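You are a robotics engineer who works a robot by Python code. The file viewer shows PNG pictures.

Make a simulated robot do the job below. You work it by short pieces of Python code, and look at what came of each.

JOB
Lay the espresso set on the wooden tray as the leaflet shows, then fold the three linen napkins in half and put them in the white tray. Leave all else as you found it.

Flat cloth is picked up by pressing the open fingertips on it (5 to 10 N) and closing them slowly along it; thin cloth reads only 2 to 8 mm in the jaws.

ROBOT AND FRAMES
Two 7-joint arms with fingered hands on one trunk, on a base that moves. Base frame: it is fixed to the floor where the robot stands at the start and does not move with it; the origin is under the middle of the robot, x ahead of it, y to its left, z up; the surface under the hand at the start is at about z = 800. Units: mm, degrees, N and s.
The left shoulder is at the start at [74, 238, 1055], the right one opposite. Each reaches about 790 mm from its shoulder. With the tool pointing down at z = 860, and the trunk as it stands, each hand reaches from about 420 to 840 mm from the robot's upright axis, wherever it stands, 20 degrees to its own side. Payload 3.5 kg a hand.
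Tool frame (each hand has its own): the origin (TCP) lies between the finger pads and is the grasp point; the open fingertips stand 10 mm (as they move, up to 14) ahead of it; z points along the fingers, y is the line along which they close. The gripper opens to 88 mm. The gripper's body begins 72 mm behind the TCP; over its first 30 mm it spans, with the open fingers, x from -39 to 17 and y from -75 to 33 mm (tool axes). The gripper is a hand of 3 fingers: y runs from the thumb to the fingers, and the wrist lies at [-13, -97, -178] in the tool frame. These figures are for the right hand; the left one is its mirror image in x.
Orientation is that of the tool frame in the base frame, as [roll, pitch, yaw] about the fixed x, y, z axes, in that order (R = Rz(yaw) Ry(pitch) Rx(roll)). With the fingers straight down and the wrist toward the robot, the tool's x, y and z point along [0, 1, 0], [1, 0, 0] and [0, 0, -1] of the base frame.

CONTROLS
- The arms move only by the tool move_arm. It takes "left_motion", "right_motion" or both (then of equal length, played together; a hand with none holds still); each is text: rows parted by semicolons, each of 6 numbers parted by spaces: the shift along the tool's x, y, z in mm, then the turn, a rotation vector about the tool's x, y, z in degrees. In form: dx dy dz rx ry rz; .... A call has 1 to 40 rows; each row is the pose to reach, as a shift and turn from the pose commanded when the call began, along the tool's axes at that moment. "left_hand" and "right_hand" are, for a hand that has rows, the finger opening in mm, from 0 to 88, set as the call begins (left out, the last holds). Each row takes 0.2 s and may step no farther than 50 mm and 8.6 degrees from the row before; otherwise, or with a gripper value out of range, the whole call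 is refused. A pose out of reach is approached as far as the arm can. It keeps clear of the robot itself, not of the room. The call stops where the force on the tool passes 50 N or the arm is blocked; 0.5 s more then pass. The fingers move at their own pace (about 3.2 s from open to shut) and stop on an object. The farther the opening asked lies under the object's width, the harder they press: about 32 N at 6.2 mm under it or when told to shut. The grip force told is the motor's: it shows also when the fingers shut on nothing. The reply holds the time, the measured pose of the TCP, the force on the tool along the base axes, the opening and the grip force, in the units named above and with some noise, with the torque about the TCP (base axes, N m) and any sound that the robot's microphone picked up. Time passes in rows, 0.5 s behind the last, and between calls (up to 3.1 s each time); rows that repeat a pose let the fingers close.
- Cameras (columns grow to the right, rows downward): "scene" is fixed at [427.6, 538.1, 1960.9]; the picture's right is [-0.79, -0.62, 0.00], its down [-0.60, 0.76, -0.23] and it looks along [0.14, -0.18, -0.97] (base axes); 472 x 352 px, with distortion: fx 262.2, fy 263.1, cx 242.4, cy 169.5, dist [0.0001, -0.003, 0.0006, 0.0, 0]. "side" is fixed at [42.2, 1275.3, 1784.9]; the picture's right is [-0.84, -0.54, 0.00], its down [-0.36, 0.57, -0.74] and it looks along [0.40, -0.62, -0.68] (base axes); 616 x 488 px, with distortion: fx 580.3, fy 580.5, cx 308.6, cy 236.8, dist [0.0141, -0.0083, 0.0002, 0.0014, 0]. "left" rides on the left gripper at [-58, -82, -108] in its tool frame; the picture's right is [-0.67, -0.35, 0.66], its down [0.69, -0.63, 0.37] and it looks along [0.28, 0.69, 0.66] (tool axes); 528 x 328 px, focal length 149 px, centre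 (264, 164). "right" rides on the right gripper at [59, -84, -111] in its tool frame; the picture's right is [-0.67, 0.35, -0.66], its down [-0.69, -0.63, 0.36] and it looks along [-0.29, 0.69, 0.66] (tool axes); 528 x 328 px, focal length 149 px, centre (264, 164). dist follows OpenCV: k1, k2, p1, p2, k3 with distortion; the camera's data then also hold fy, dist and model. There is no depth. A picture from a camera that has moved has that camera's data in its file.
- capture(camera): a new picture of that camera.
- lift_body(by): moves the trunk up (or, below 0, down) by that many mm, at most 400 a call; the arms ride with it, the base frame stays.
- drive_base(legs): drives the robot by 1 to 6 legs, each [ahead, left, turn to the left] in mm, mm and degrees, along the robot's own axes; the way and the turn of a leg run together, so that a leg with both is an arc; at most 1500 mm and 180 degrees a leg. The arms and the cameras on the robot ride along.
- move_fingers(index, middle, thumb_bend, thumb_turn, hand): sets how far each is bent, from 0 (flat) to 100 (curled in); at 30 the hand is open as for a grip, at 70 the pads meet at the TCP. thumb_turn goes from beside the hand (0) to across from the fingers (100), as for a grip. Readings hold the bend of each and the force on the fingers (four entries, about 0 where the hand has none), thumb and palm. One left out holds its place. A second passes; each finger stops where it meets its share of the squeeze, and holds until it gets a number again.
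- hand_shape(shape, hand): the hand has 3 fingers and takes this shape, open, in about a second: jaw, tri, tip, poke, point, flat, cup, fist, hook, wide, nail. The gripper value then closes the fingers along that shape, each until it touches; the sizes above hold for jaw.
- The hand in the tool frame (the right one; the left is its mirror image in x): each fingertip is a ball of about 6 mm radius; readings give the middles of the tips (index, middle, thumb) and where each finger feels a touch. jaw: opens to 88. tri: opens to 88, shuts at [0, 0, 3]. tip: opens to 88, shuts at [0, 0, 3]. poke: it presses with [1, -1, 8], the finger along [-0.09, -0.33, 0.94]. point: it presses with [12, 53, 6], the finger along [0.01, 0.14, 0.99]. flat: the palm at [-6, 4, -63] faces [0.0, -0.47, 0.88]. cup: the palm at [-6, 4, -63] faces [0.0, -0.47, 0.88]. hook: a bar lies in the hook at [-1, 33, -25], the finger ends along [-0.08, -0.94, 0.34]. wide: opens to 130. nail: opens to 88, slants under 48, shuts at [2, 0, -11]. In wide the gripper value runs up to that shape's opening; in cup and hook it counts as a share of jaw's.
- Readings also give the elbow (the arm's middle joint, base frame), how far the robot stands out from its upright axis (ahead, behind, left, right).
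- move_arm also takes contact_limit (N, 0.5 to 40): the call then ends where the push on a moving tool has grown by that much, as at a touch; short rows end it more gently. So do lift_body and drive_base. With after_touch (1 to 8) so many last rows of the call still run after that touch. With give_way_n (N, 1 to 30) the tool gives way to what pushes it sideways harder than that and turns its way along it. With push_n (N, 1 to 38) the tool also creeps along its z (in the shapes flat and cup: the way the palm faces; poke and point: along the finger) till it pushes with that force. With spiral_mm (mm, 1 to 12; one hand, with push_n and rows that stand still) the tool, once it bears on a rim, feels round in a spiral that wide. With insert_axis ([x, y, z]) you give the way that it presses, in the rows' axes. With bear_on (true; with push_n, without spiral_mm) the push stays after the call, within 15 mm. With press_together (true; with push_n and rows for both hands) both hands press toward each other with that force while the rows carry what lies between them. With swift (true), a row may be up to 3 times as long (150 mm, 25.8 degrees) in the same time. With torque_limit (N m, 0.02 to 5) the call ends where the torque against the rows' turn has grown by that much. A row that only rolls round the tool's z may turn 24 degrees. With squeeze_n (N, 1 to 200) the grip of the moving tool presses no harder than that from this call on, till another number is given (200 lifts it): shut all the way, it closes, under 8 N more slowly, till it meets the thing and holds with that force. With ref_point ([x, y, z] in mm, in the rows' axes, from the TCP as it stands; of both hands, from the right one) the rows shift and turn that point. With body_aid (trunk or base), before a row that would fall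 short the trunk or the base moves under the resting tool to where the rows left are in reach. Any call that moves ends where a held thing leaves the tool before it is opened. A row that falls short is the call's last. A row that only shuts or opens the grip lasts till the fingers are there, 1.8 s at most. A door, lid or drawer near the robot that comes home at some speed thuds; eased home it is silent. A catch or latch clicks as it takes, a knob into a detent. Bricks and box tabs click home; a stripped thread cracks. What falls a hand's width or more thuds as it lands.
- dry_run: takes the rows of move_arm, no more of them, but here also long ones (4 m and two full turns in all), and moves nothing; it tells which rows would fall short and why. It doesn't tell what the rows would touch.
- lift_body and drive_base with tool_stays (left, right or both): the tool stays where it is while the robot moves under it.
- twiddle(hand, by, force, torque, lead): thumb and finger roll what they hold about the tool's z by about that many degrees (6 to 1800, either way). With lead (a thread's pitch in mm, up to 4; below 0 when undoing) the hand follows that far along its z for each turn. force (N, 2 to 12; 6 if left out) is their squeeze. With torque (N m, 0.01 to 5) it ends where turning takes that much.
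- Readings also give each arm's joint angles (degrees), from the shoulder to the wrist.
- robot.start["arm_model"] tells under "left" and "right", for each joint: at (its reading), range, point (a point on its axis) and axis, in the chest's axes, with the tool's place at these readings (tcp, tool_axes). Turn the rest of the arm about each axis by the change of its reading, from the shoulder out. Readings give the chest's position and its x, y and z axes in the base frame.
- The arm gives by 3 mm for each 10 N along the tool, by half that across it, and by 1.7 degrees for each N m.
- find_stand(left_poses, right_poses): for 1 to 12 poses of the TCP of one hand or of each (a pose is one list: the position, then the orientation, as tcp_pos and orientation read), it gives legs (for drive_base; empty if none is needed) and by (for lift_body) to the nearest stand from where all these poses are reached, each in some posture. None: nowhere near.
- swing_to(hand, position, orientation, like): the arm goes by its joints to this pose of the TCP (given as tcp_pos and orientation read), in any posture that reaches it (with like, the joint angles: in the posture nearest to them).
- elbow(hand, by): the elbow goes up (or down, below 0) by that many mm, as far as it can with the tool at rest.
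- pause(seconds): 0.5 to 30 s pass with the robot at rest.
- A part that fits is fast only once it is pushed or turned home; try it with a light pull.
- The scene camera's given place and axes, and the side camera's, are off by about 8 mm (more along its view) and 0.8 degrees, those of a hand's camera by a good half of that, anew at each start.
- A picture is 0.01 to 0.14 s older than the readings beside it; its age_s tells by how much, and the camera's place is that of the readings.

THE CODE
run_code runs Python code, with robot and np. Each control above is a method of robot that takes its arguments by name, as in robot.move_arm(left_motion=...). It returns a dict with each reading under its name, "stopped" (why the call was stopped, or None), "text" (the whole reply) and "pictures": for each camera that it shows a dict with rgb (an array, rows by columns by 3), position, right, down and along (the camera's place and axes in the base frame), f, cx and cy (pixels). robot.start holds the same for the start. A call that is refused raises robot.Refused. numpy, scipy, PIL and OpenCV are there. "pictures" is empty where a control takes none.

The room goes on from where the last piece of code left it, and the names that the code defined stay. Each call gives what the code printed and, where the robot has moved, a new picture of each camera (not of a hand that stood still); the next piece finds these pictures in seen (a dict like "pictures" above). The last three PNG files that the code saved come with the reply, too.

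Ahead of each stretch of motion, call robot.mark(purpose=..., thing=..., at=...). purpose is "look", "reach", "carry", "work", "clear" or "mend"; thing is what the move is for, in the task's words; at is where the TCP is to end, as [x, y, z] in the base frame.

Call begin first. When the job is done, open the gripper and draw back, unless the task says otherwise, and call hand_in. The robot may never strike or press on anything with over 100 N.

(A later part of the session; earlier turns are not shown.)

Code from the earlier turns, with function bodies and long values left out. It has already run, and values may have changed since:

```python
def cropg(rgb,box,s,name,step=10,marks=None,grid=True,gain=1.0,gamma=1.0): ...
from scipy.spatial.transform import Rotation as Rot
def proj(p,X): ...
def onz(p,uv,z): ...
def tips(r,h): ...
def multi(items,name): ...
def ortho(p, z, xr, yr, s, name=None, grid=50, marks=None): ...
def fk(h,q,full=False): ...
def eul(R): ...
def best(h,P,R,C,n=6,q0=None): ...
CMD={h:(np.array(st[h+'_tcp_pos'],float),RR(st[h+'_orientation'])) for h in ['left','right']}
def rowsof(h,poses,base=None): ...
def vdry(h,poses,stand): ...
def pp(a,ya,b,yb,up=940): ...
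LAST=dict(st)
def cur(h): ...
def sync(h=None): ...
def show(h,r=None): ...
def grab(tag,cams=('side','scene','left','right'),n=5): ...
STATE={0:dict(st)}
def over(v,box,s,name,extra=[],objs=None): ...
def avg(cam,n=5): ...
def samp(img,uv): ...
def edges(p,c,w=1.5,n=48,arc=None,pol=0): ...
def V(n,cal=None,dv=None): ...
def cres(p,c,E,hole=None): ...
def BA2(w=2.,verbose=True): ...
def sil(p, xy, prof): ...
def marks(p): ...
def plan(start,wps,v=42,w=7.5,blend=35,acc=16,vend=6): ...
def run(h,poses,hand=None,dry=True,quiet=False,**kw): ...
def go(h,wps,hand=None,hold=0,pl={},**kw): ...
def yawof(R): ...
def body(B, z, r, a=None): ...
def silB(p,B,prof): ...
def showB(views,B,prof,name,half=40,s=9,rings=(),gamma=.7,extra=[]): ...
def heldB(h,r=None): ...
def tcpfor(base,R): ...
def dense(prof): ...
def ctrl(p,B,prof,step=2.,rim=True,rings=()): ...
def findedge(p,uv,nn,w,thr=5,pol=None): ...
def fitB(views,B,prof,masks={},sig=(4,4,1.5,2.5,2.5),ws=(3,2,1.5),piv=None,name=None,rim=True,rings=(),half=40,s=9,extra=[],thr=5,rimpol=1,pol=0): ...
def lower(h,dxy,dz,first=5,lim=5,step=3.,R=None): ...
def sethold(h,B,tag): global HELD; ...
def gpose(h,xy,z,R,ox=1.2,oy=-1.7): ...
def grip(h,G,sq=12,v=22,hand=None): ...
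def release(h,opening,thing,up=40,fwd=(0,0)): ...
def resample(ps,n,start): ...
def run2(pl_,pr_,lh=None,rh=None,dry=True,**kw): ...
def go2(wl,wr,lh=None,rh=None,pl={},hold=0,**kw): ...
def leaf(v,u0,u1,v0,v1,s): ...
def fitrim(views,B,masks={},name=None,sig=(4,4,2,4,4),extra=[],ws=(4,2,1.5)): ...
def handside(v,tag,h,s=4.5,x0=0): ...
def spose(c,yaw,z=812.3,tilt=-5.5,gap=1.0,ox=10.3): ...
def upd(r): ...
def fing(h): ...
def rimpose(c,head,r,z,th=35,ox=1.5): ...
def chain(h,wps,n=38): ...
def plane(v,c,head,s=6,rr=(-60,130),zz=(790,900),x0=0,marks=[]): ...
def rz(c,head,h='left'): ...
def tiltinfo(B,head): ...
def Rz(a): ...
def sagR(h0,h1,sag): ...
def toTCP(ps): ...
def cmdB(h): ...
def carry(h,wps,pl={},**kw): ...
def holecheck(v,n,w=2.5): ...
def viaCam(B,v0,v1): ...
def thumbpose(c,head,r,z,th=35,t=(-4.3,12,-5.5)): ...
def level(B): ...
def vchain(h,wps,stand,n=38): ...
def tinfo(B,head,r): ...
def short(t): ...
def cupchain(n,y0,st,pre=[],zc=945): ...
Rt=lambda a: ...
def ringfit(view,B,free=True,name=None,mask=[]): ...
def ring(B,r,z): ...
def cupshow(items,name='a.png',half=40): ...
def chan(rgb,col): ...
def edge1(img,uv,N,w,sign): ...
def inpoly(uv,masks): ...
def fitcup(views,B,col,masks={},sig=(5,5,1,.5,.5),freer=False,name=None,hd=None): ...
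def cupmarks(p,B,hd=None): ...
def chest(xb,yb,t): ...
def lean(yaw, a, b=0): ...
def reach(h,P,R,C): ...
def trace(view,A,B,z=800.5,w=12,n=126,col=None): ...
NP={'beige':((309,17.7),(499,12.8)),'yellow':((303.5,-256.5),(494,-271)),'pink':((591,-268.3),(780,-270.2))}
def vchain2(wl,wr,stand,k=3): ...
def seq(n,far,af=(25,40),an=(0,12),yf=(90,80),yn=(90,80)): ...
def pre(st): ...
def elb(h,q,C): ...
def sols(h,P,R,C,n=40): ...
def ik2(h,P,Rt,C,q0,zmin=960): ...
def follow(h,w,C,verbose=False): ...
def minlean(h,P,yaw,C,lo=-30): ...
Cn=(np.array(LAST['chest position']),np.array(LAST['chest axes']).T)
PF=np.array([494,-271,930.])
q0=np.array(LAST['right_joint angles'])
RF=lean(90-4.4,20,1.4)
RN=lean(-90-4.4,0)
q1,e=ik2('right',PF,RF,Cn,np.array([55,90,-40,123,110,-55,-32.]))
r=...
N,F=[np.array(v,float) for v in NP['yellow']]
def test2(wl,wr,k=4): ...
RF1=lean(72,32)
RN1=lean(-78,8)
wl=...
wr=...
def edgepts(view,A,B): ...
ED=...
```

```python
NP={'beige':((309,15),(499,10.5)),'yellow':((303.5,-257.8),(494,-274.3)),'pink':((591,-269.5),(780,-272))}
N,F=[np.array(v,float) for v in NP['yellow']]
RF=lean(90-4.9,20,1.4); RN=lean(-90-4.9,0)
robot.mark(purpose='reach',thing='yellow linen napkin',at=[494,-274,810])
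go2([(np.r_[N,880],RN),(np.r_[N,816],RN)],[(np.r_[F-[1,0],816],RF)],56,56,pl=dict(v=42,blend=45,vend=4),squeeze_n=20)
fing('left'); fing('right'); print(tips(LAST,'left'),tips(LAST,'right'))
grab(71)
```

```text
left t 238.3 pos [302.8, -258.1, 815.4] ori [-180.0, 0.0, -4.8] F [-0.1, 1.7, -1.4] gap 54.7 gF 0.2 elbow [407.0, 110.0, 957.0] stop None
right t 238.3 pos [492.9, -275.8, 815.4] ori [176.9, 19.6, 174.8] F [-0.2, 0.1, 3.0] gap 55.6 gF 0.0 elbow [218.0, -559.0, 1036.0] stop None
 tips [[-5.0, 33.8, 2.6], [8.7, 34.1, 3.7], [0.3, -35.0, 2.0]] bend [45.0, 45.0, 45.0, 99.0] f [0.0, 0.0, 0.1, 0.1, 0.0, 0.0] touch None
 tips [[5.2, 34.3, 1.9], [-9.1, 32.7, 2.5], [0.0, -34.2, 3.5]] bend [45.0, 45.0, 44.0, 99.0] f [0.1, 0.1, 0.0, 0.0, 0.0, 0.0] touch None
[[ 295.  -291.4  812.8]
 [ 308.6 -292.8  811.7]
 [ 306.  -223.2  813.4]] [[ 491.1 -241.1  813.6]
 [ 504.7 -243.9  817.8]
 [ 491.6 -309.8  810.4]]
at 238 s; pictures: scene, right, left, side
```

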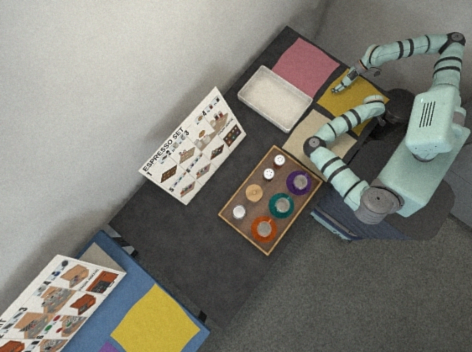

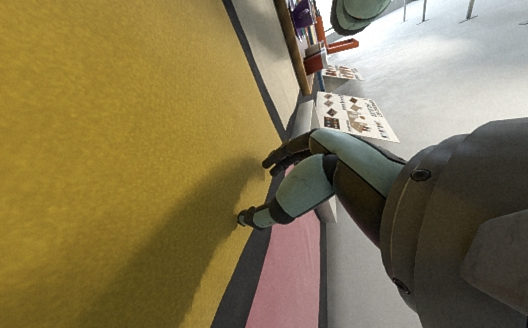

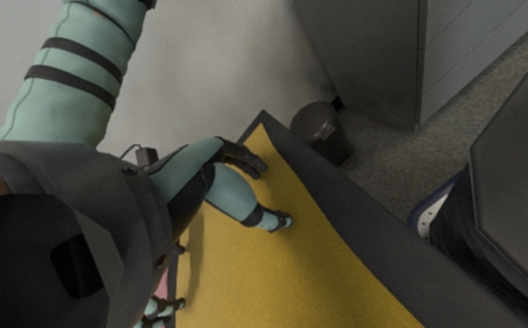

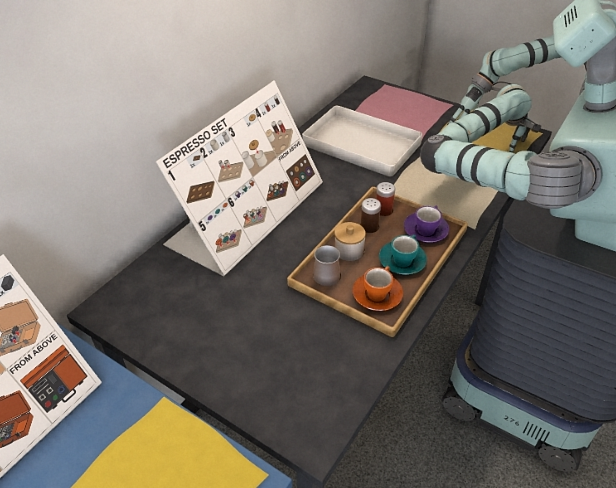

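```python
RF=Rz(-4.9)@lean(90,20,1.2)
a=(np.r_[N,812],RN); b=(np.r_[F+[-1,0.8],812],RF)
r=run2([a]*5,[b]*5,push_n=7.5)
fing('left'); fing('right'); print(tips(LAST,'left'),tips(LAST,'right'))
```

```text
left t 239.5 pos [302.9, -258.4, 810.0] ori [179.8, -0.2, -4.8] F [2.8, -1.1, 7.6] gap 54.7 gF 0.0 elbow [406.0, 111.0, 953.0] stop None
right t 239.5 pos [492.8, -274.5, 811.0] ori [178.6, 19.8, 174.8] F [-1.7, -0.2, 6.4] gap 55.6 gF 0.1 elbow [222.0, -558.0, 1033.0] stop None
   ['left_mean force: [1.92, -1.43, 8.77]', 'right_mean force: [-0.42, -0.72, 4.0]', 'right_touch: [[8.0, 36.9, 9.4], -, [3.1, -39.4, 9.3]]']
 tips [[-5.0, 33.8, 2.6], [10.0, 33.8, 3.6], [0.1, -33.4, 1.1]] bend [44.0, 45.0, 46.0, 100.0] f [0.0, 0.0, 0.0, 0.0, 0.0, 0.1] touch None
 tips [[5.2, 34.3, 1.9], [-9.1, 32.7, 2.5], [0.0, -34.2, 3.5]] bend [45.0, 45.0, 44.0, 99.0] f [2.7, 0.1, 0.1, 0.0, 1.7, 0.1] touch [[8.0, 36.9, 9.4], None, [3.1, -39.4, 9.3]]
[[ 295.1 -291.7  807.5]
 [ 310.  -292.9  806.6]
 [ 305.8 -225.1  808.8]] [[ 491.4 -239.9  808.2]
 [ 504.9 -242.7  812.5]
 [ 491.2 -308.6  806.9]]
at 240 s; pictures: scene, right, left, side
```

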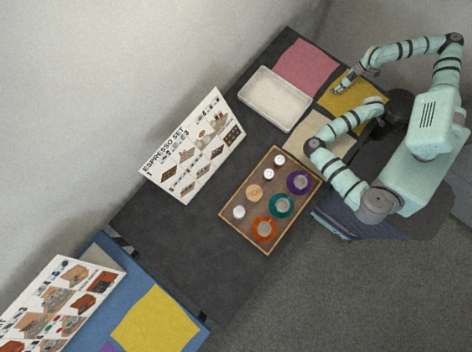

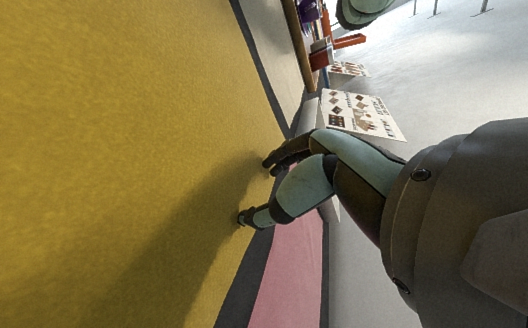

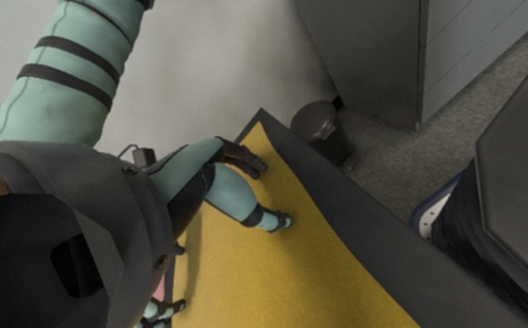

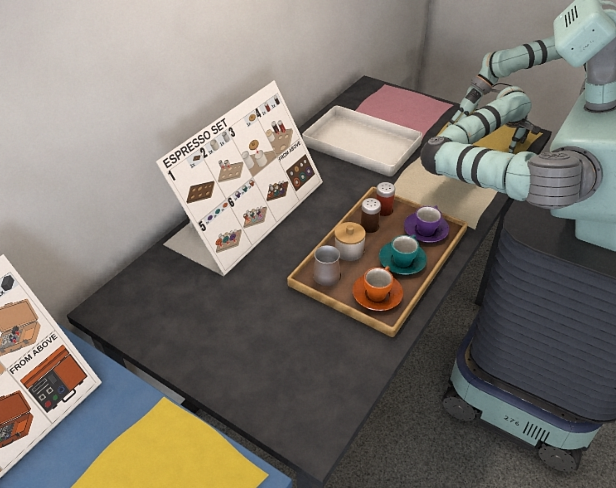

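```python
sync(); a=CMD['left']; b=CMD['right']; print(a[0],b[0])
robot.mark(purpose='work',thing='yellow linen napkin',at=[494,-274,810])
r=run2([a]*4,[b]*4,0,0,dry=False,push_n=7.5,squeeze_n=20)
fing('left'); fing('right'); print(tips(LAST,'left'),tips(LAST,'right'))
grab(72)
multi([(V('L72')['rgb'],(170,100,350,280),4,dict(gamma=.7)),(V('R72')['rgb'],(170,100,350,280),4,dict(gamma=.9))],'a.png')
ortho(V('scene72'),801,(200,620),(-450,-80),2,'b.png')
```

```text
[ 302.9 -258.4  810. ] [ 492.8 -274.5  811. ]
left t 243.6 pos [304.2, -259.4, 810.4] ori [179.7, 0.0, -4.7] F [0.0, -1.1, 3.0] gap 0.0 gF 0.0 elbow [406.0, 111.0, 953.0] stop stopped in row 1 (left hand): the held thing left the tool; the commanded pose is now the measured one
right t 243.6 pos [493.4, -275.1, 812.0] ori [178.7, 19.8, 174.9] F [0.2, -0.2, 1.0] gap 0.0 gF 20.3 elbow [222.0, -558.0, 1034.0] stop stopped in row 1 (left hand): the held thing left the tool; the commanded pose is now the measured one
   ['stopped in row 1 (left hand): the held thing left the tool; the commanded pose is now the measured one']
 tips [[-4.7, 9.9, 3.2], [9.3, -0.6, 2.7], [-0.9, -2.5, 1.8]] bend [67.0, 72.0, 70.0, 100.0] f [0.0, 0.0, 0.1, 0.0, 0.0, 0.0] touch None
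 tips [[4.8, 19.5, 1.9], [-7.6, -9.1, -0.1], [1.1, 16.0, -4.1]] bend [59.0, 75.0, 70.0, 100.0] f [0.0, 0.1, 0.0, 0.0, 0.1, 0.1] touch None
[[ 298.7 -268.9  807.3]
 [ 313.5 -259.6  807.7]
 [ 303.5 -256.8  808.6]] [[ 491.1 -255.3  809. ]
 [ 499.7 -284.8  814.5]
 [ 492.3 -259.   815.8]]
at 244 s; pictures: scene, right, left, side, a.png, b.png
```

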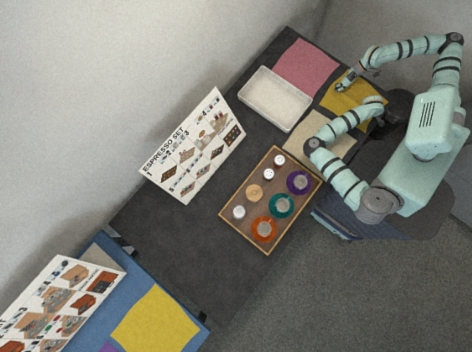

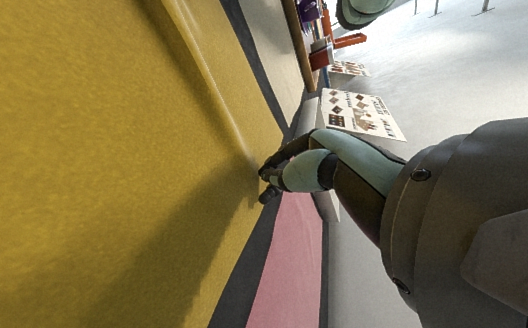

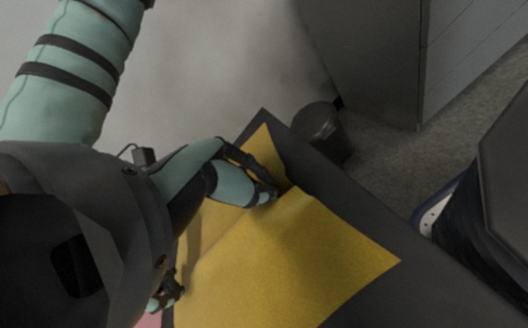

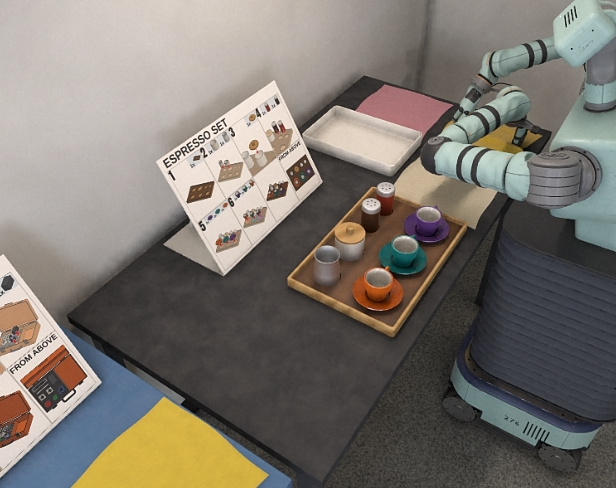

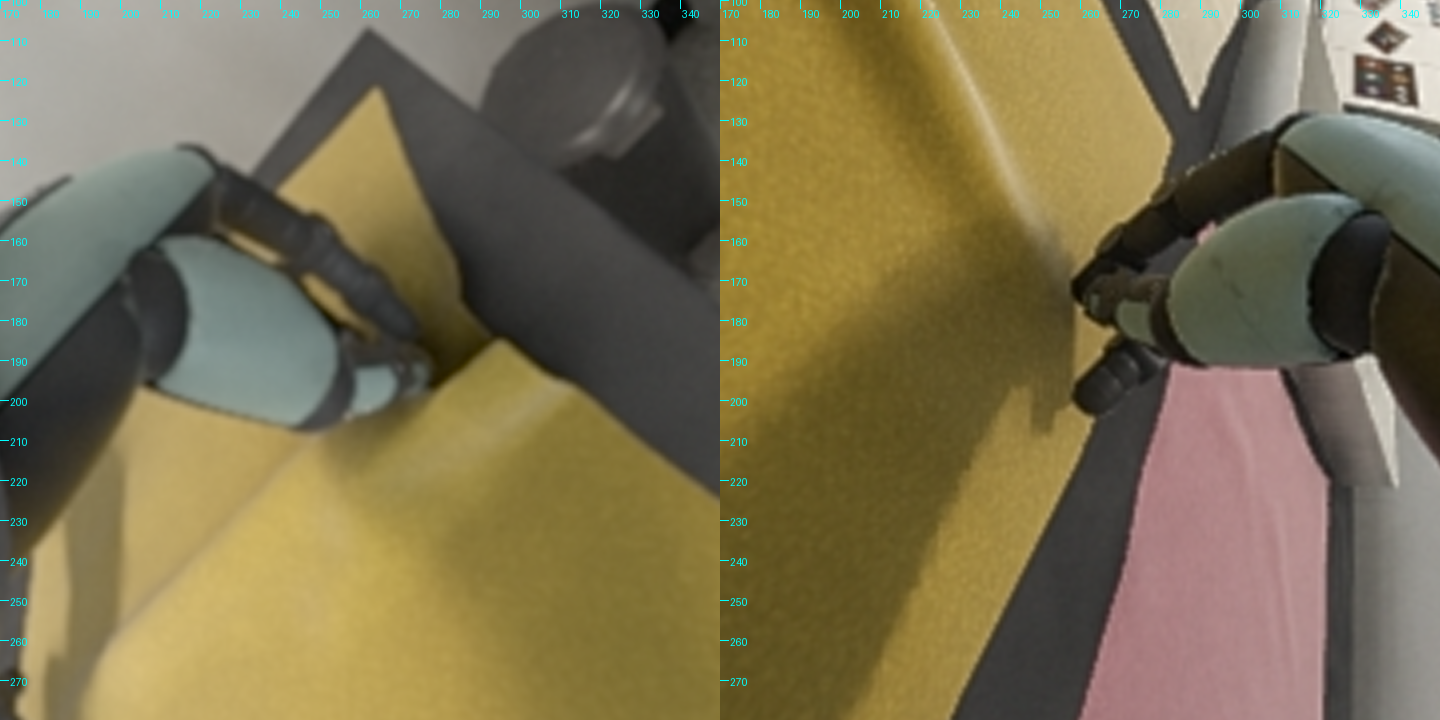

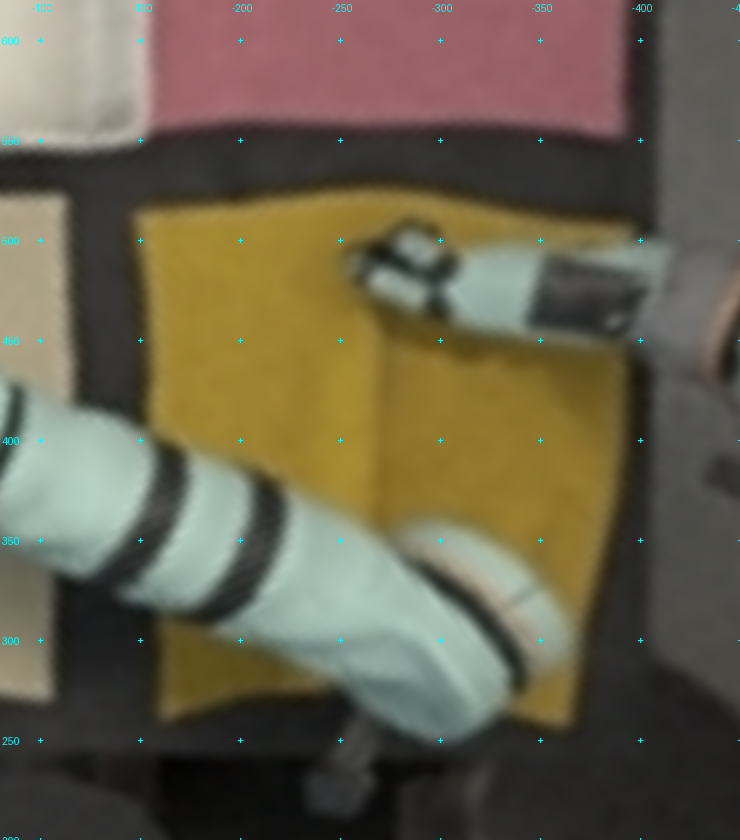

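```python
p=V('L72'); print(p['position'])
def onx(p,uv,x):
    o=onz(p,uv,800)[0]; c0=p['position']; return c0+(o-c0)*(x-c0[0])/(o[0]-c0[0])
for nm,uv in (('Rcorner',(264.5,121.5)),('kink',(284.5,174)),('Lfoot',(313,196)),('Lcorner',(401,261))): print(nm,onz(p,uv,800.8))
for x in (268,272,276): print('apex',onx(p,(295,184.5),x))
ortho(p,801,(230,520),(-420,-120),3,'a.png',grid=25,marks=[t[None] for t in tips(LAST,'left')])
cropg(p['rgb'],(235,150,335,230),12,'b.png',gamma=.6,marks=[proj(p,t[None]) for t in tips(LAST,'left')])
print(LAST['left_joint angles'],LAST['right_joint angles'])
```

```text
[ 251.8 -162.1  928.1]
Rcorner [[ 254.4 -364.   800.8]]
kink [[ 281.9 -265.2  800.8]]
Lfoot [[ 274.3 -224.4  800.8]]
Lcorner [[ 261.1 -160.7  800.8]]
apex [ 268.  -209.9  855.8]
apex [ 272.  -221.7  837.9]
apex [ 276.  -233.4  820.1]
[90.5, 4.6, -71.0, 102.4, 81.3, -75.1, 41.0] [44.8, 89.3, -37.8, 123.8, 111.2, -46.5, -40.0]
at 244 s; pictures: a.png, b.png
```

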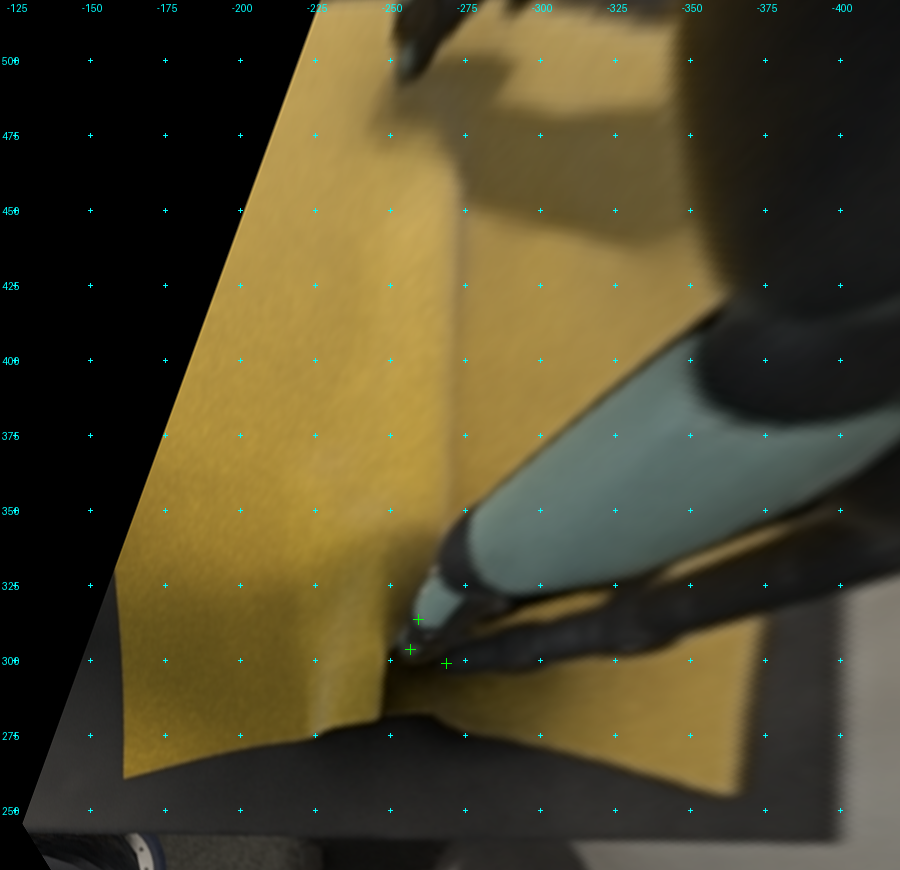

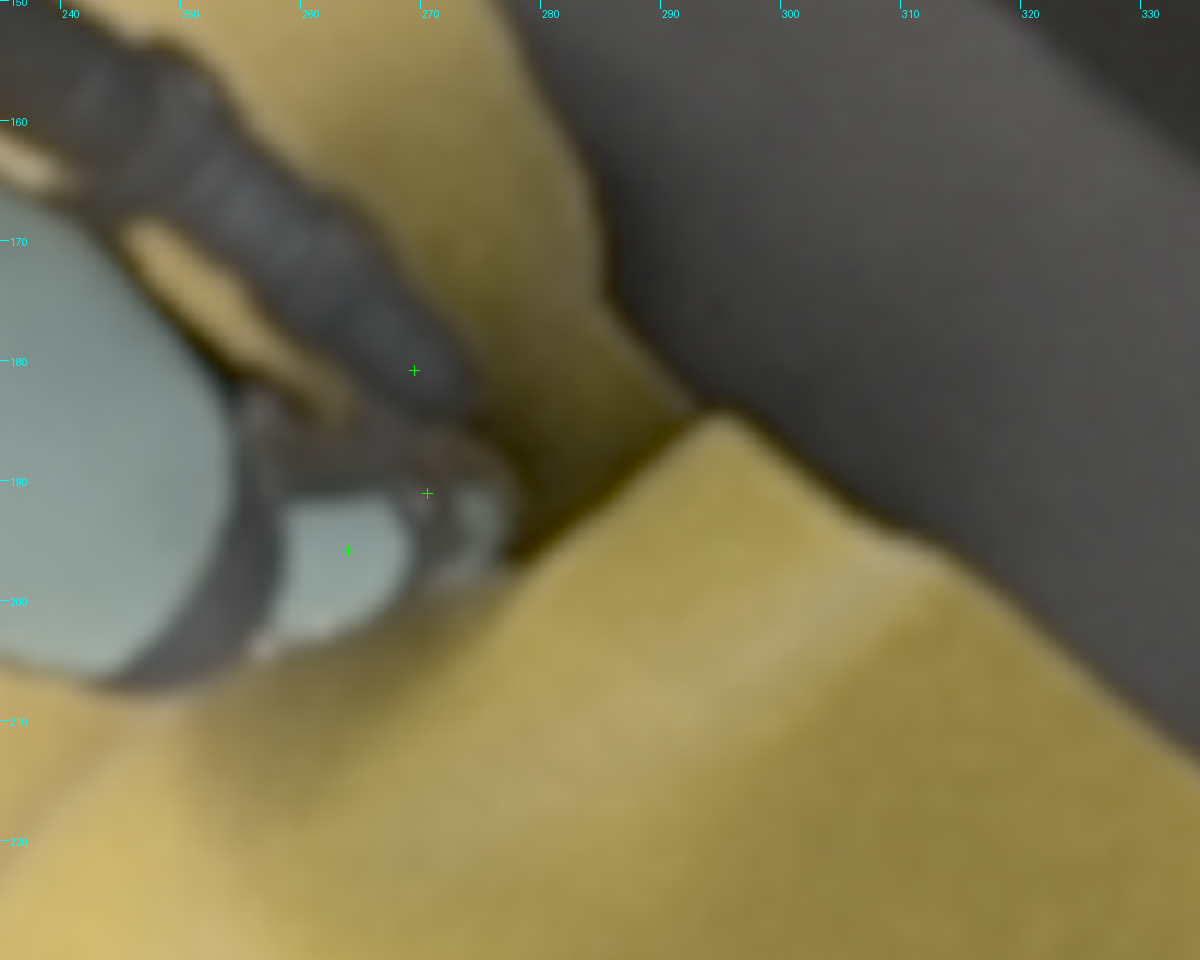

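```python
sync(); robot.mark(purpose='mend',thing='yellow linen napkin',at=[300,-233,811])
Pl,Rl=CMD['left']; Pr,Rr=CMD['right']
RF0=Rz(-4.9)@lean(90,0,0)
wl=[(Pl+[0,-3,26],Rl),(np.array([300,-232,836]),RN),(np.array([300,-232,813]),RN)]
wr=[(Pr+[0,0,22],Rr),(np.r_[F,828],RF0)]
go2(wl,wr,42,56,pl=dict(v=14,acc=8,blend=12,vend=4),squeeze_n=6)
fing('left'); fing('right'); print(tips(LAST,'left'))
grab(73)
cropg(V('L73')['rgb'],(215,110,415,270),6,'a.png',gamma=.6,marks=[proj(V('L73'),t[None]) for t in tips(LAST,'left')])
```

```text
left t 245.6 pos [300.0, -232.1, 810.9] ori [179.8, 0.0, -4.7] F [-0.4, -0.9, 1.1] gap 42.3 gF 0.1 elbow [412.0, 134.0, 953.0] stop None
right t 245.6 pos [493.8, -273.9, 827.7] ori [-179.9, 0.3, 175.2] F [-1.3, 0.4, 1.0] gap 55.8 gF 0.1 elbow [263.0, -541.0, 1025.0] stop None
 tips [[-5.3, 27.8, 3.1], [9.0, 27.3, 2.8], [0.0, -28.3, 1.1]] bend [51.0, 51.0, 50.0, 100.0] f [0.1, 0.0, 0.1, 0.0, 0.0, 0.1] touch None
 tips [[5.3, 33.2, 3.1], [-9.4, 33.6, 3.2], [-1.3, -35.0, 3.5]] bend [44.0, 45.0, 45.0, 100.0] f [0.0, 0.0, 0.0, 0.1, 0.1, 0.0] touch None
[[ 292.4 -259.4  807.9]
 [ 306.7 -260.1  808.2]
 [ 302.3 -203.9  809.7]]
at 246 s; pictures: scene, right, left, side, a.png
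```

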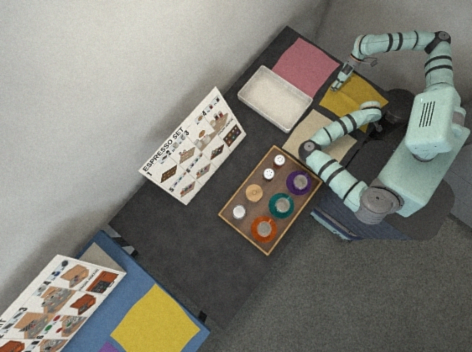

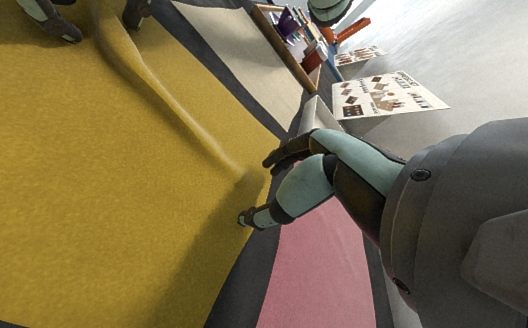

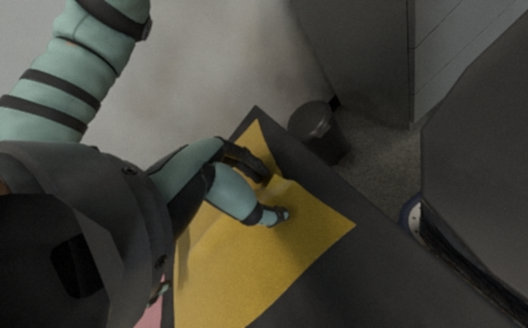

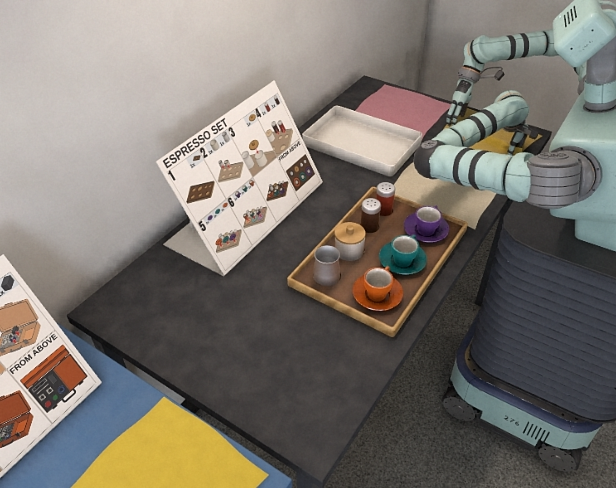

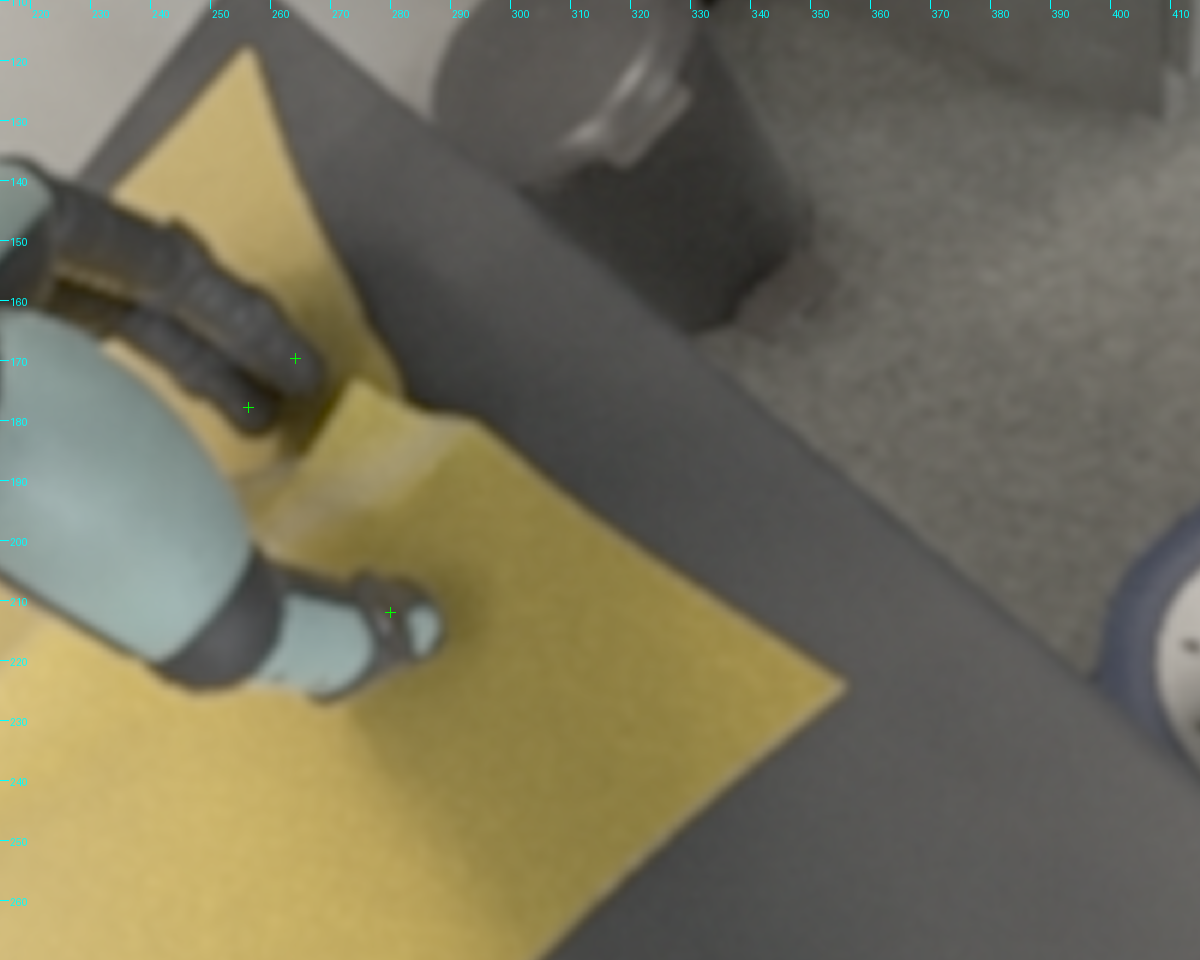

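```python
sync('left'); a=CMD['left']; a=(a[0]+[0,0,-0.8],a[1])
r=run('left',[a]*9,hand=88,dry=False,push_n=5.5)
fing('left')
grab(74)
ortho(V('L74'),801,(230,560),(-420,-100),2.6,'a.png',grid=25,marks=[t[None] for t in tips(LAST,'left')])
```

```text
left t 248.3 pos [300.1, -232.1, 809.3] ori [179.6, -0.1, -4.8] F [-0.2, -3.7, 5.6] gap 88.7 gF 0.0 elbow [412.0, 135.0, 952.0] stop None
   ['left_mean force: [-0.91, -3.18, 5.66]', 'right_mean force: [-0.91, 0.39, 0.92]', "left joints allow a turn about the tool's z of: [80.0, -70.0]"]
 tips [[-4.1, 48.7, 2.8], [8.9, 49.9, 3.3], [0.3, -51.3, 0.7]] bend [30.0, 30.0, 29.0, 97.0] f [0.0, 0.0, 0.0, 0.0, 0.0, 0.0] touch None
at 248 s; pictures: scene, left, side, a.png
```

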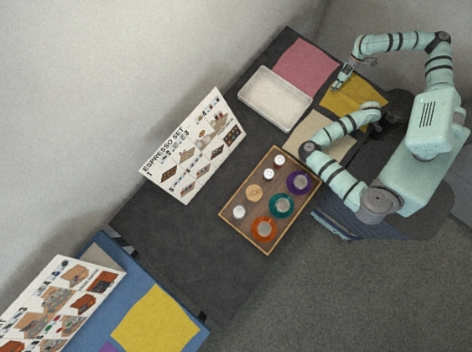

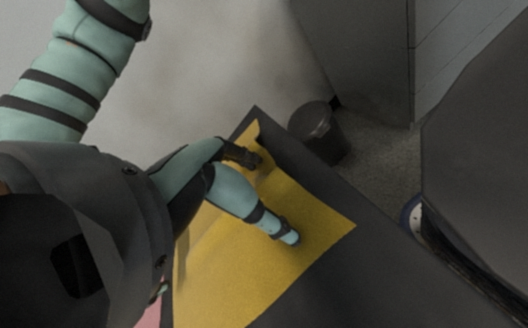

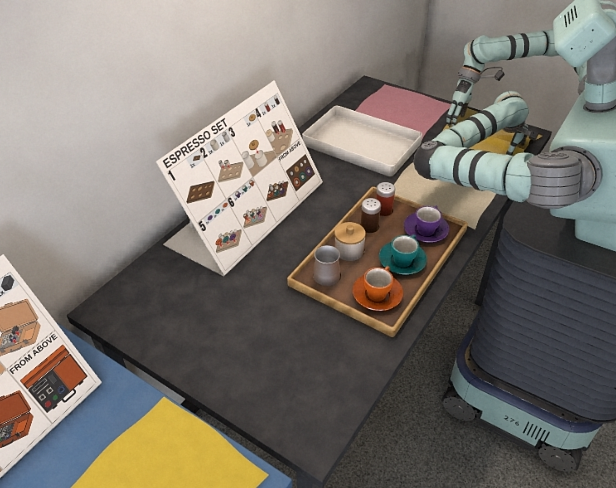

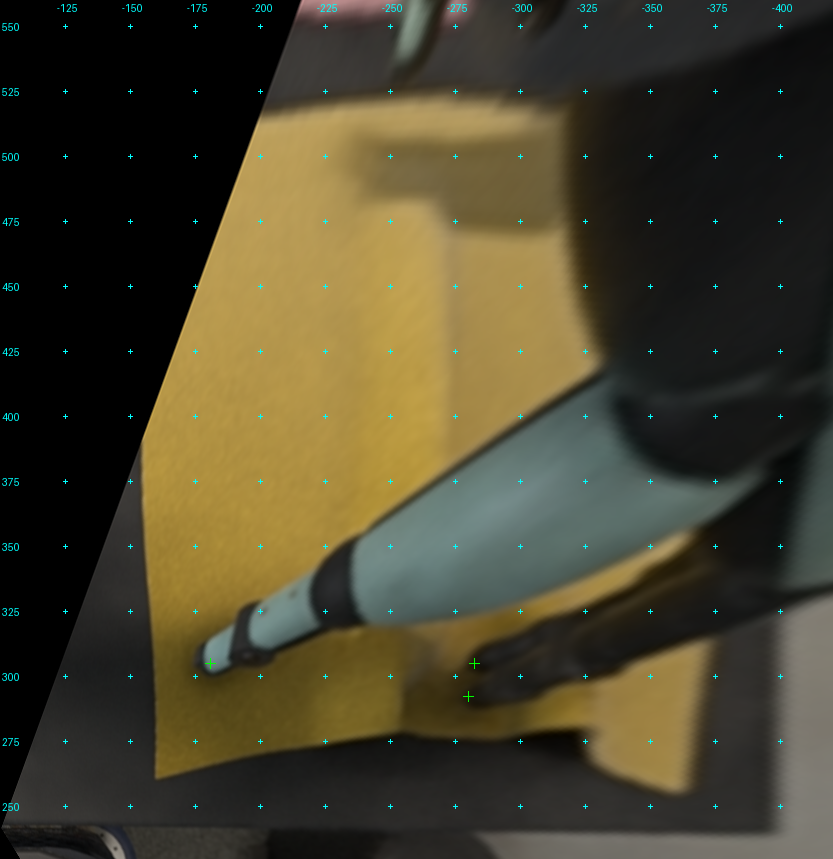

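```python
for t in (71,72,73,74): print(t,[(STATE[t][h+'_force'],STATE[t][h+'_torque']) for h in ('left','right')])
multi([(V('L74')['rgb'],(215,110,375,270),5,dict(gamma=.6,marks=[proj(V('L74'),t[None]) for t in tips(LAST,'left')])),(V('R74')['rgb'],(20,0,280,260),800/260,dict(gamma=.9))],'a.png')
ortho(V('R74'),801,(230,560),(-420,-100),2.6,'b.png',grid=25)
```

```text
71 [([-0.1, 1.7, -1.4], [-0.36, 0.02, 0.16]), ([-0.2, 0.1, 3.0], [-0.18, -0.02, -0.02])]
72 [([0.0, -1.1, 3.0], [-0.26, -0.12, 0.1]), ([0.2, -0.2, 1.0], [-0.01, -0.08, 0.0])]
73 [([-0.4, -0.9, 1.1], [0.09, -0.09, 0.08]), ([-1.3, 0.4, 1.0], [-0.11, -0.08, -0.26])]
74 [([-0.2, -3.7, 5.6], [-0.22, -0.17, 0.0]), ([-0.8, 0.3, 0.9], [-0.15, -0.1, -0.03])]
at 248 s; pictures: a.png, b.png
```

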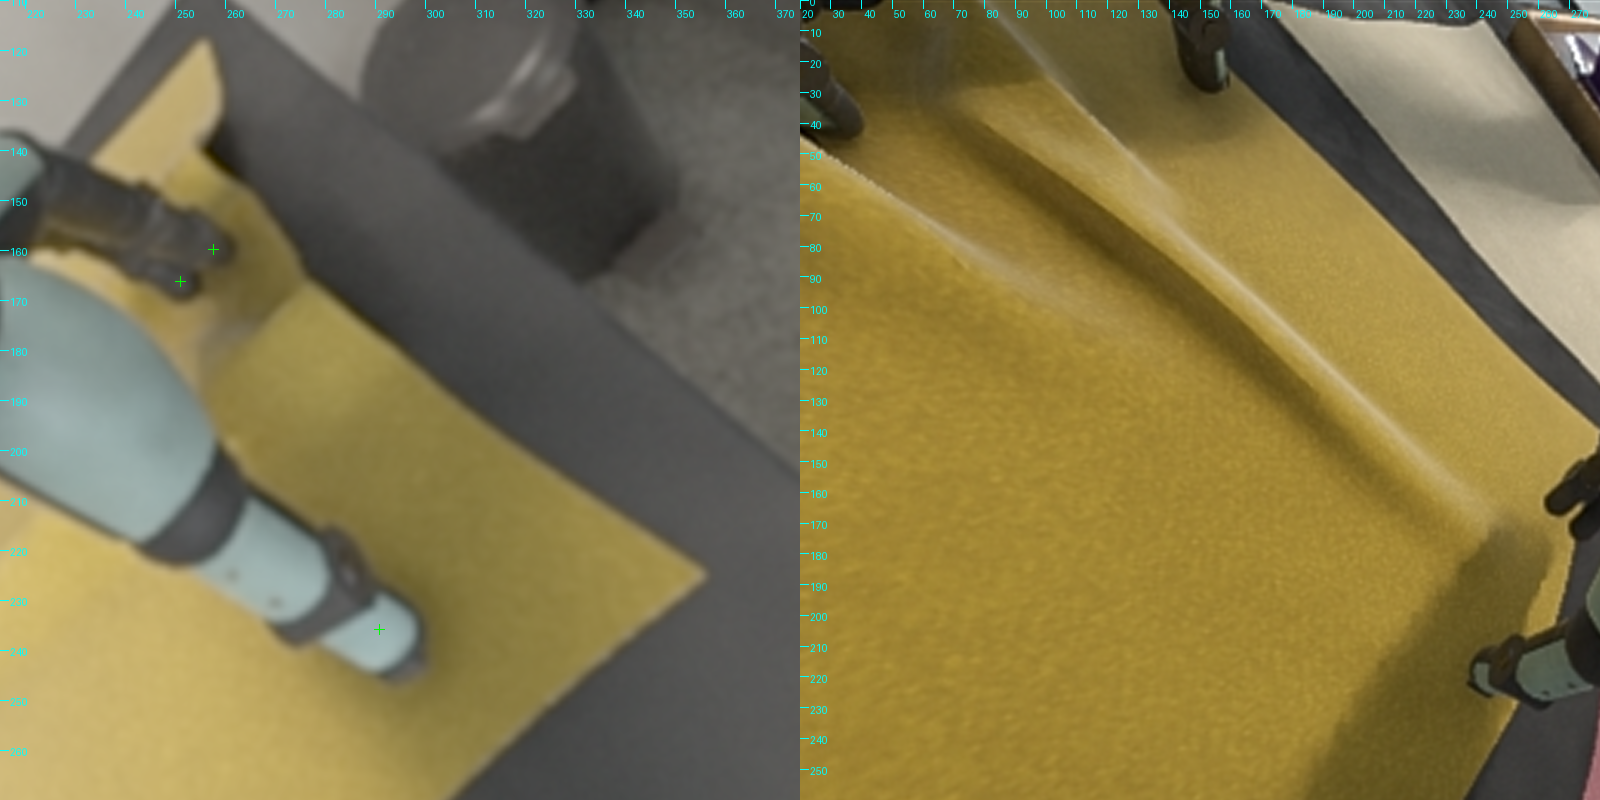

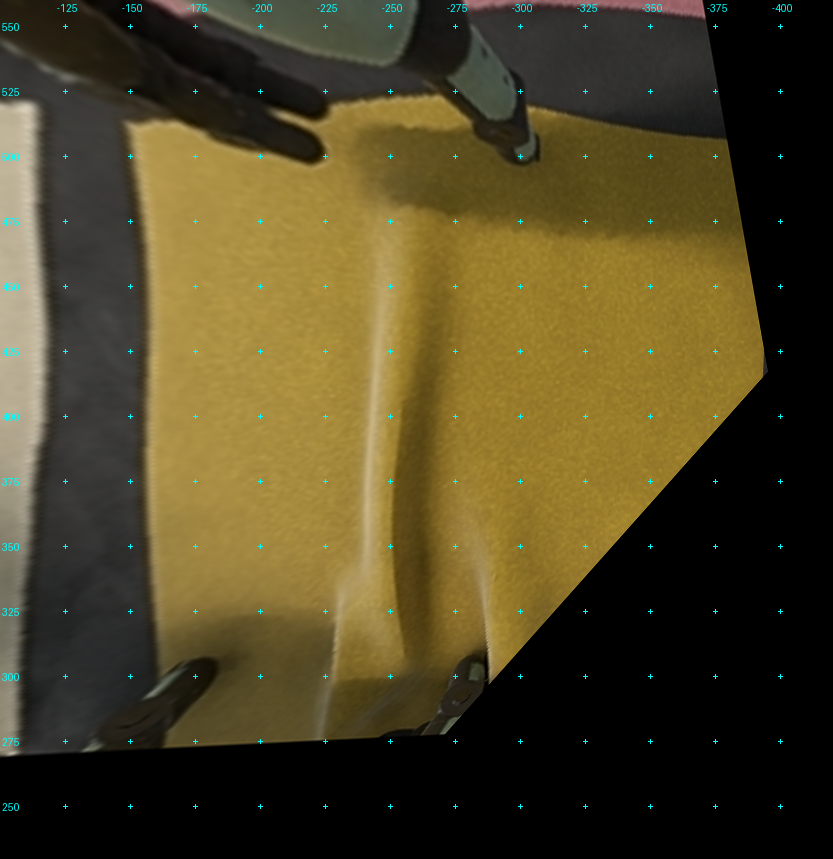

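```python
sync('left'); P,R=CMD['left']; th=np.array([0.3,-51,1.2]); T0=P+R@th; print(T0)
R1=Rot.from_euler('x',-10,degrees=True).as_matrix()@RN
T0[2]=807.6
ps=[]
for k in (1,2): Rk=Rot.from_euler('x',-5*k,degrees=True).as_matrix()@RN; ps.append((T0-Rk@th,Rk))
ps.append(ps[-1])
for s in (3,9,16,24,32,38,41): ps.append((T0+[s*0.12,s,0]-R1@th,R1))
r=run('left',ps,push_n=5)
fing('left'); print(tips(LAST,'left'))
grab(75)
ortho(V('L75'),801,(230,560),(-420,-80),2.4,'a.png',grid=25,marks=[t[None] for t in tips(LAST,'left')])
ortho(V('R75'),801,(230,560),(-420,-80),2.4,'b.png',grid=25)
```

```text
[ 304.7 -181.3  807.7]
left t 250.8 pos [305.1, -189.8, 813.2] ori [170.8, -0.7, -4.8] F [1.0, -1.4, 1.1] gap 101.8 gF 0.0 elbow [409.0, 203.0, 923.0] stop None
   ["left joints allow a turn about the tool's z of: [130.0, -80.0]"]
 tips [[-4.1, 48.7, 2.8], [9.1, 49.7, 3.5], [-0.3, -57.3, -2.4]] bend [30.0, 30.0, 7.0, 100.0] f [0.1, 0.0, 0.0, 0.1, 0.3, 0.0] touch None
[[ 296.9 -237.8  818.2]
 [ 310.  -240.   817.8]
 [ 309.6 -133.   806.4]]
at 251 s; pictures: scene, left, side, a.png, b.png
```

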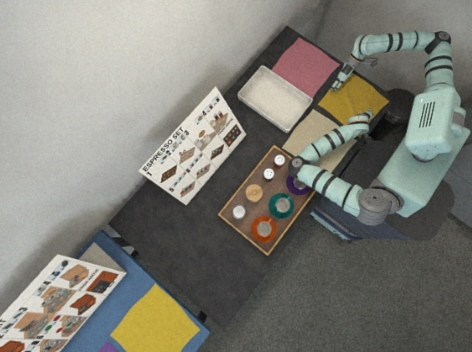

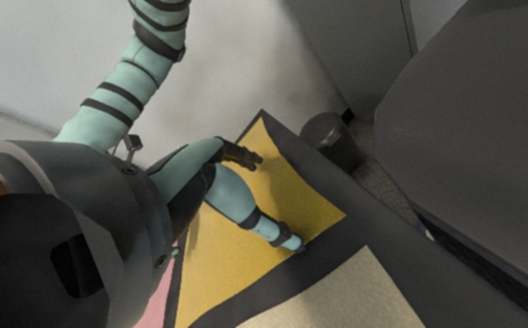

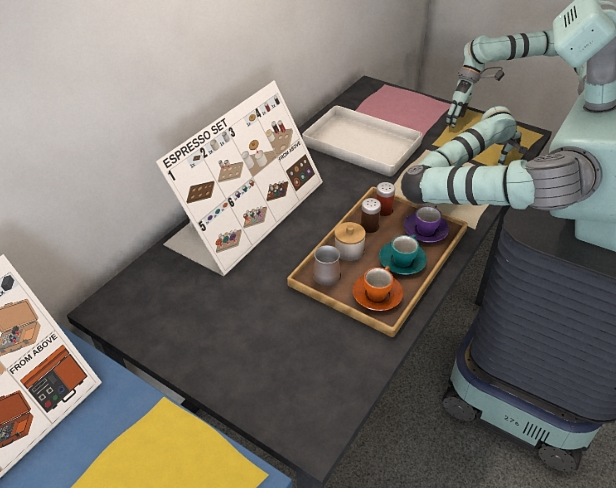

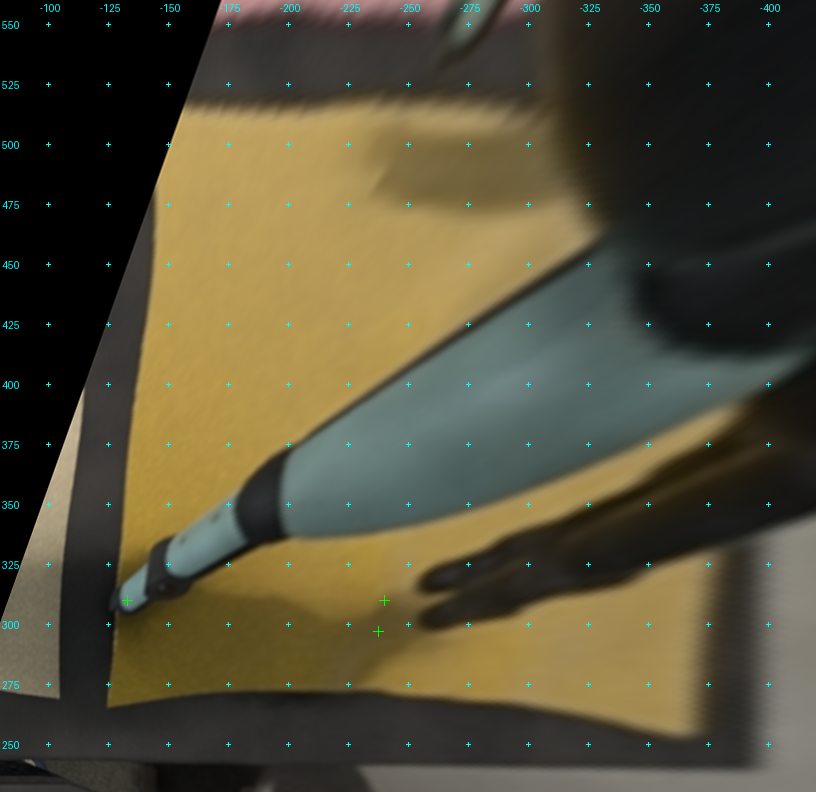

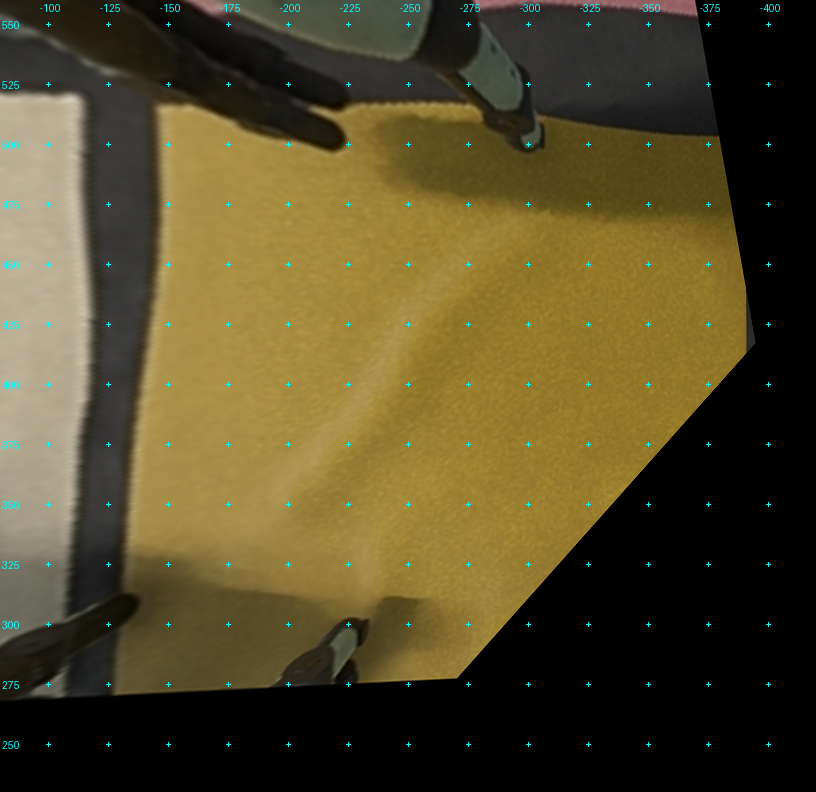

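```python
ortho(V('side75'),801,(230,560),(-420,-80),2.4,'a.png',grid=25)
ortho(V('scene75'),801,(230,560),(-420,-80),2.4,'b.png',grid=25)
multi([(V('side70')['rgb'],(340,150,480,260),5,{}),(V('side75')['rgb'],(340,150,480,260),5,{})],'c.png')
print(LAST['left_joint angles'])
```

```text
[80.6, 19.9, -70.0, 121.8, 72.5, -69.6, 40.1]
at 251 s; pictures: a.png, b.png, c.png
```

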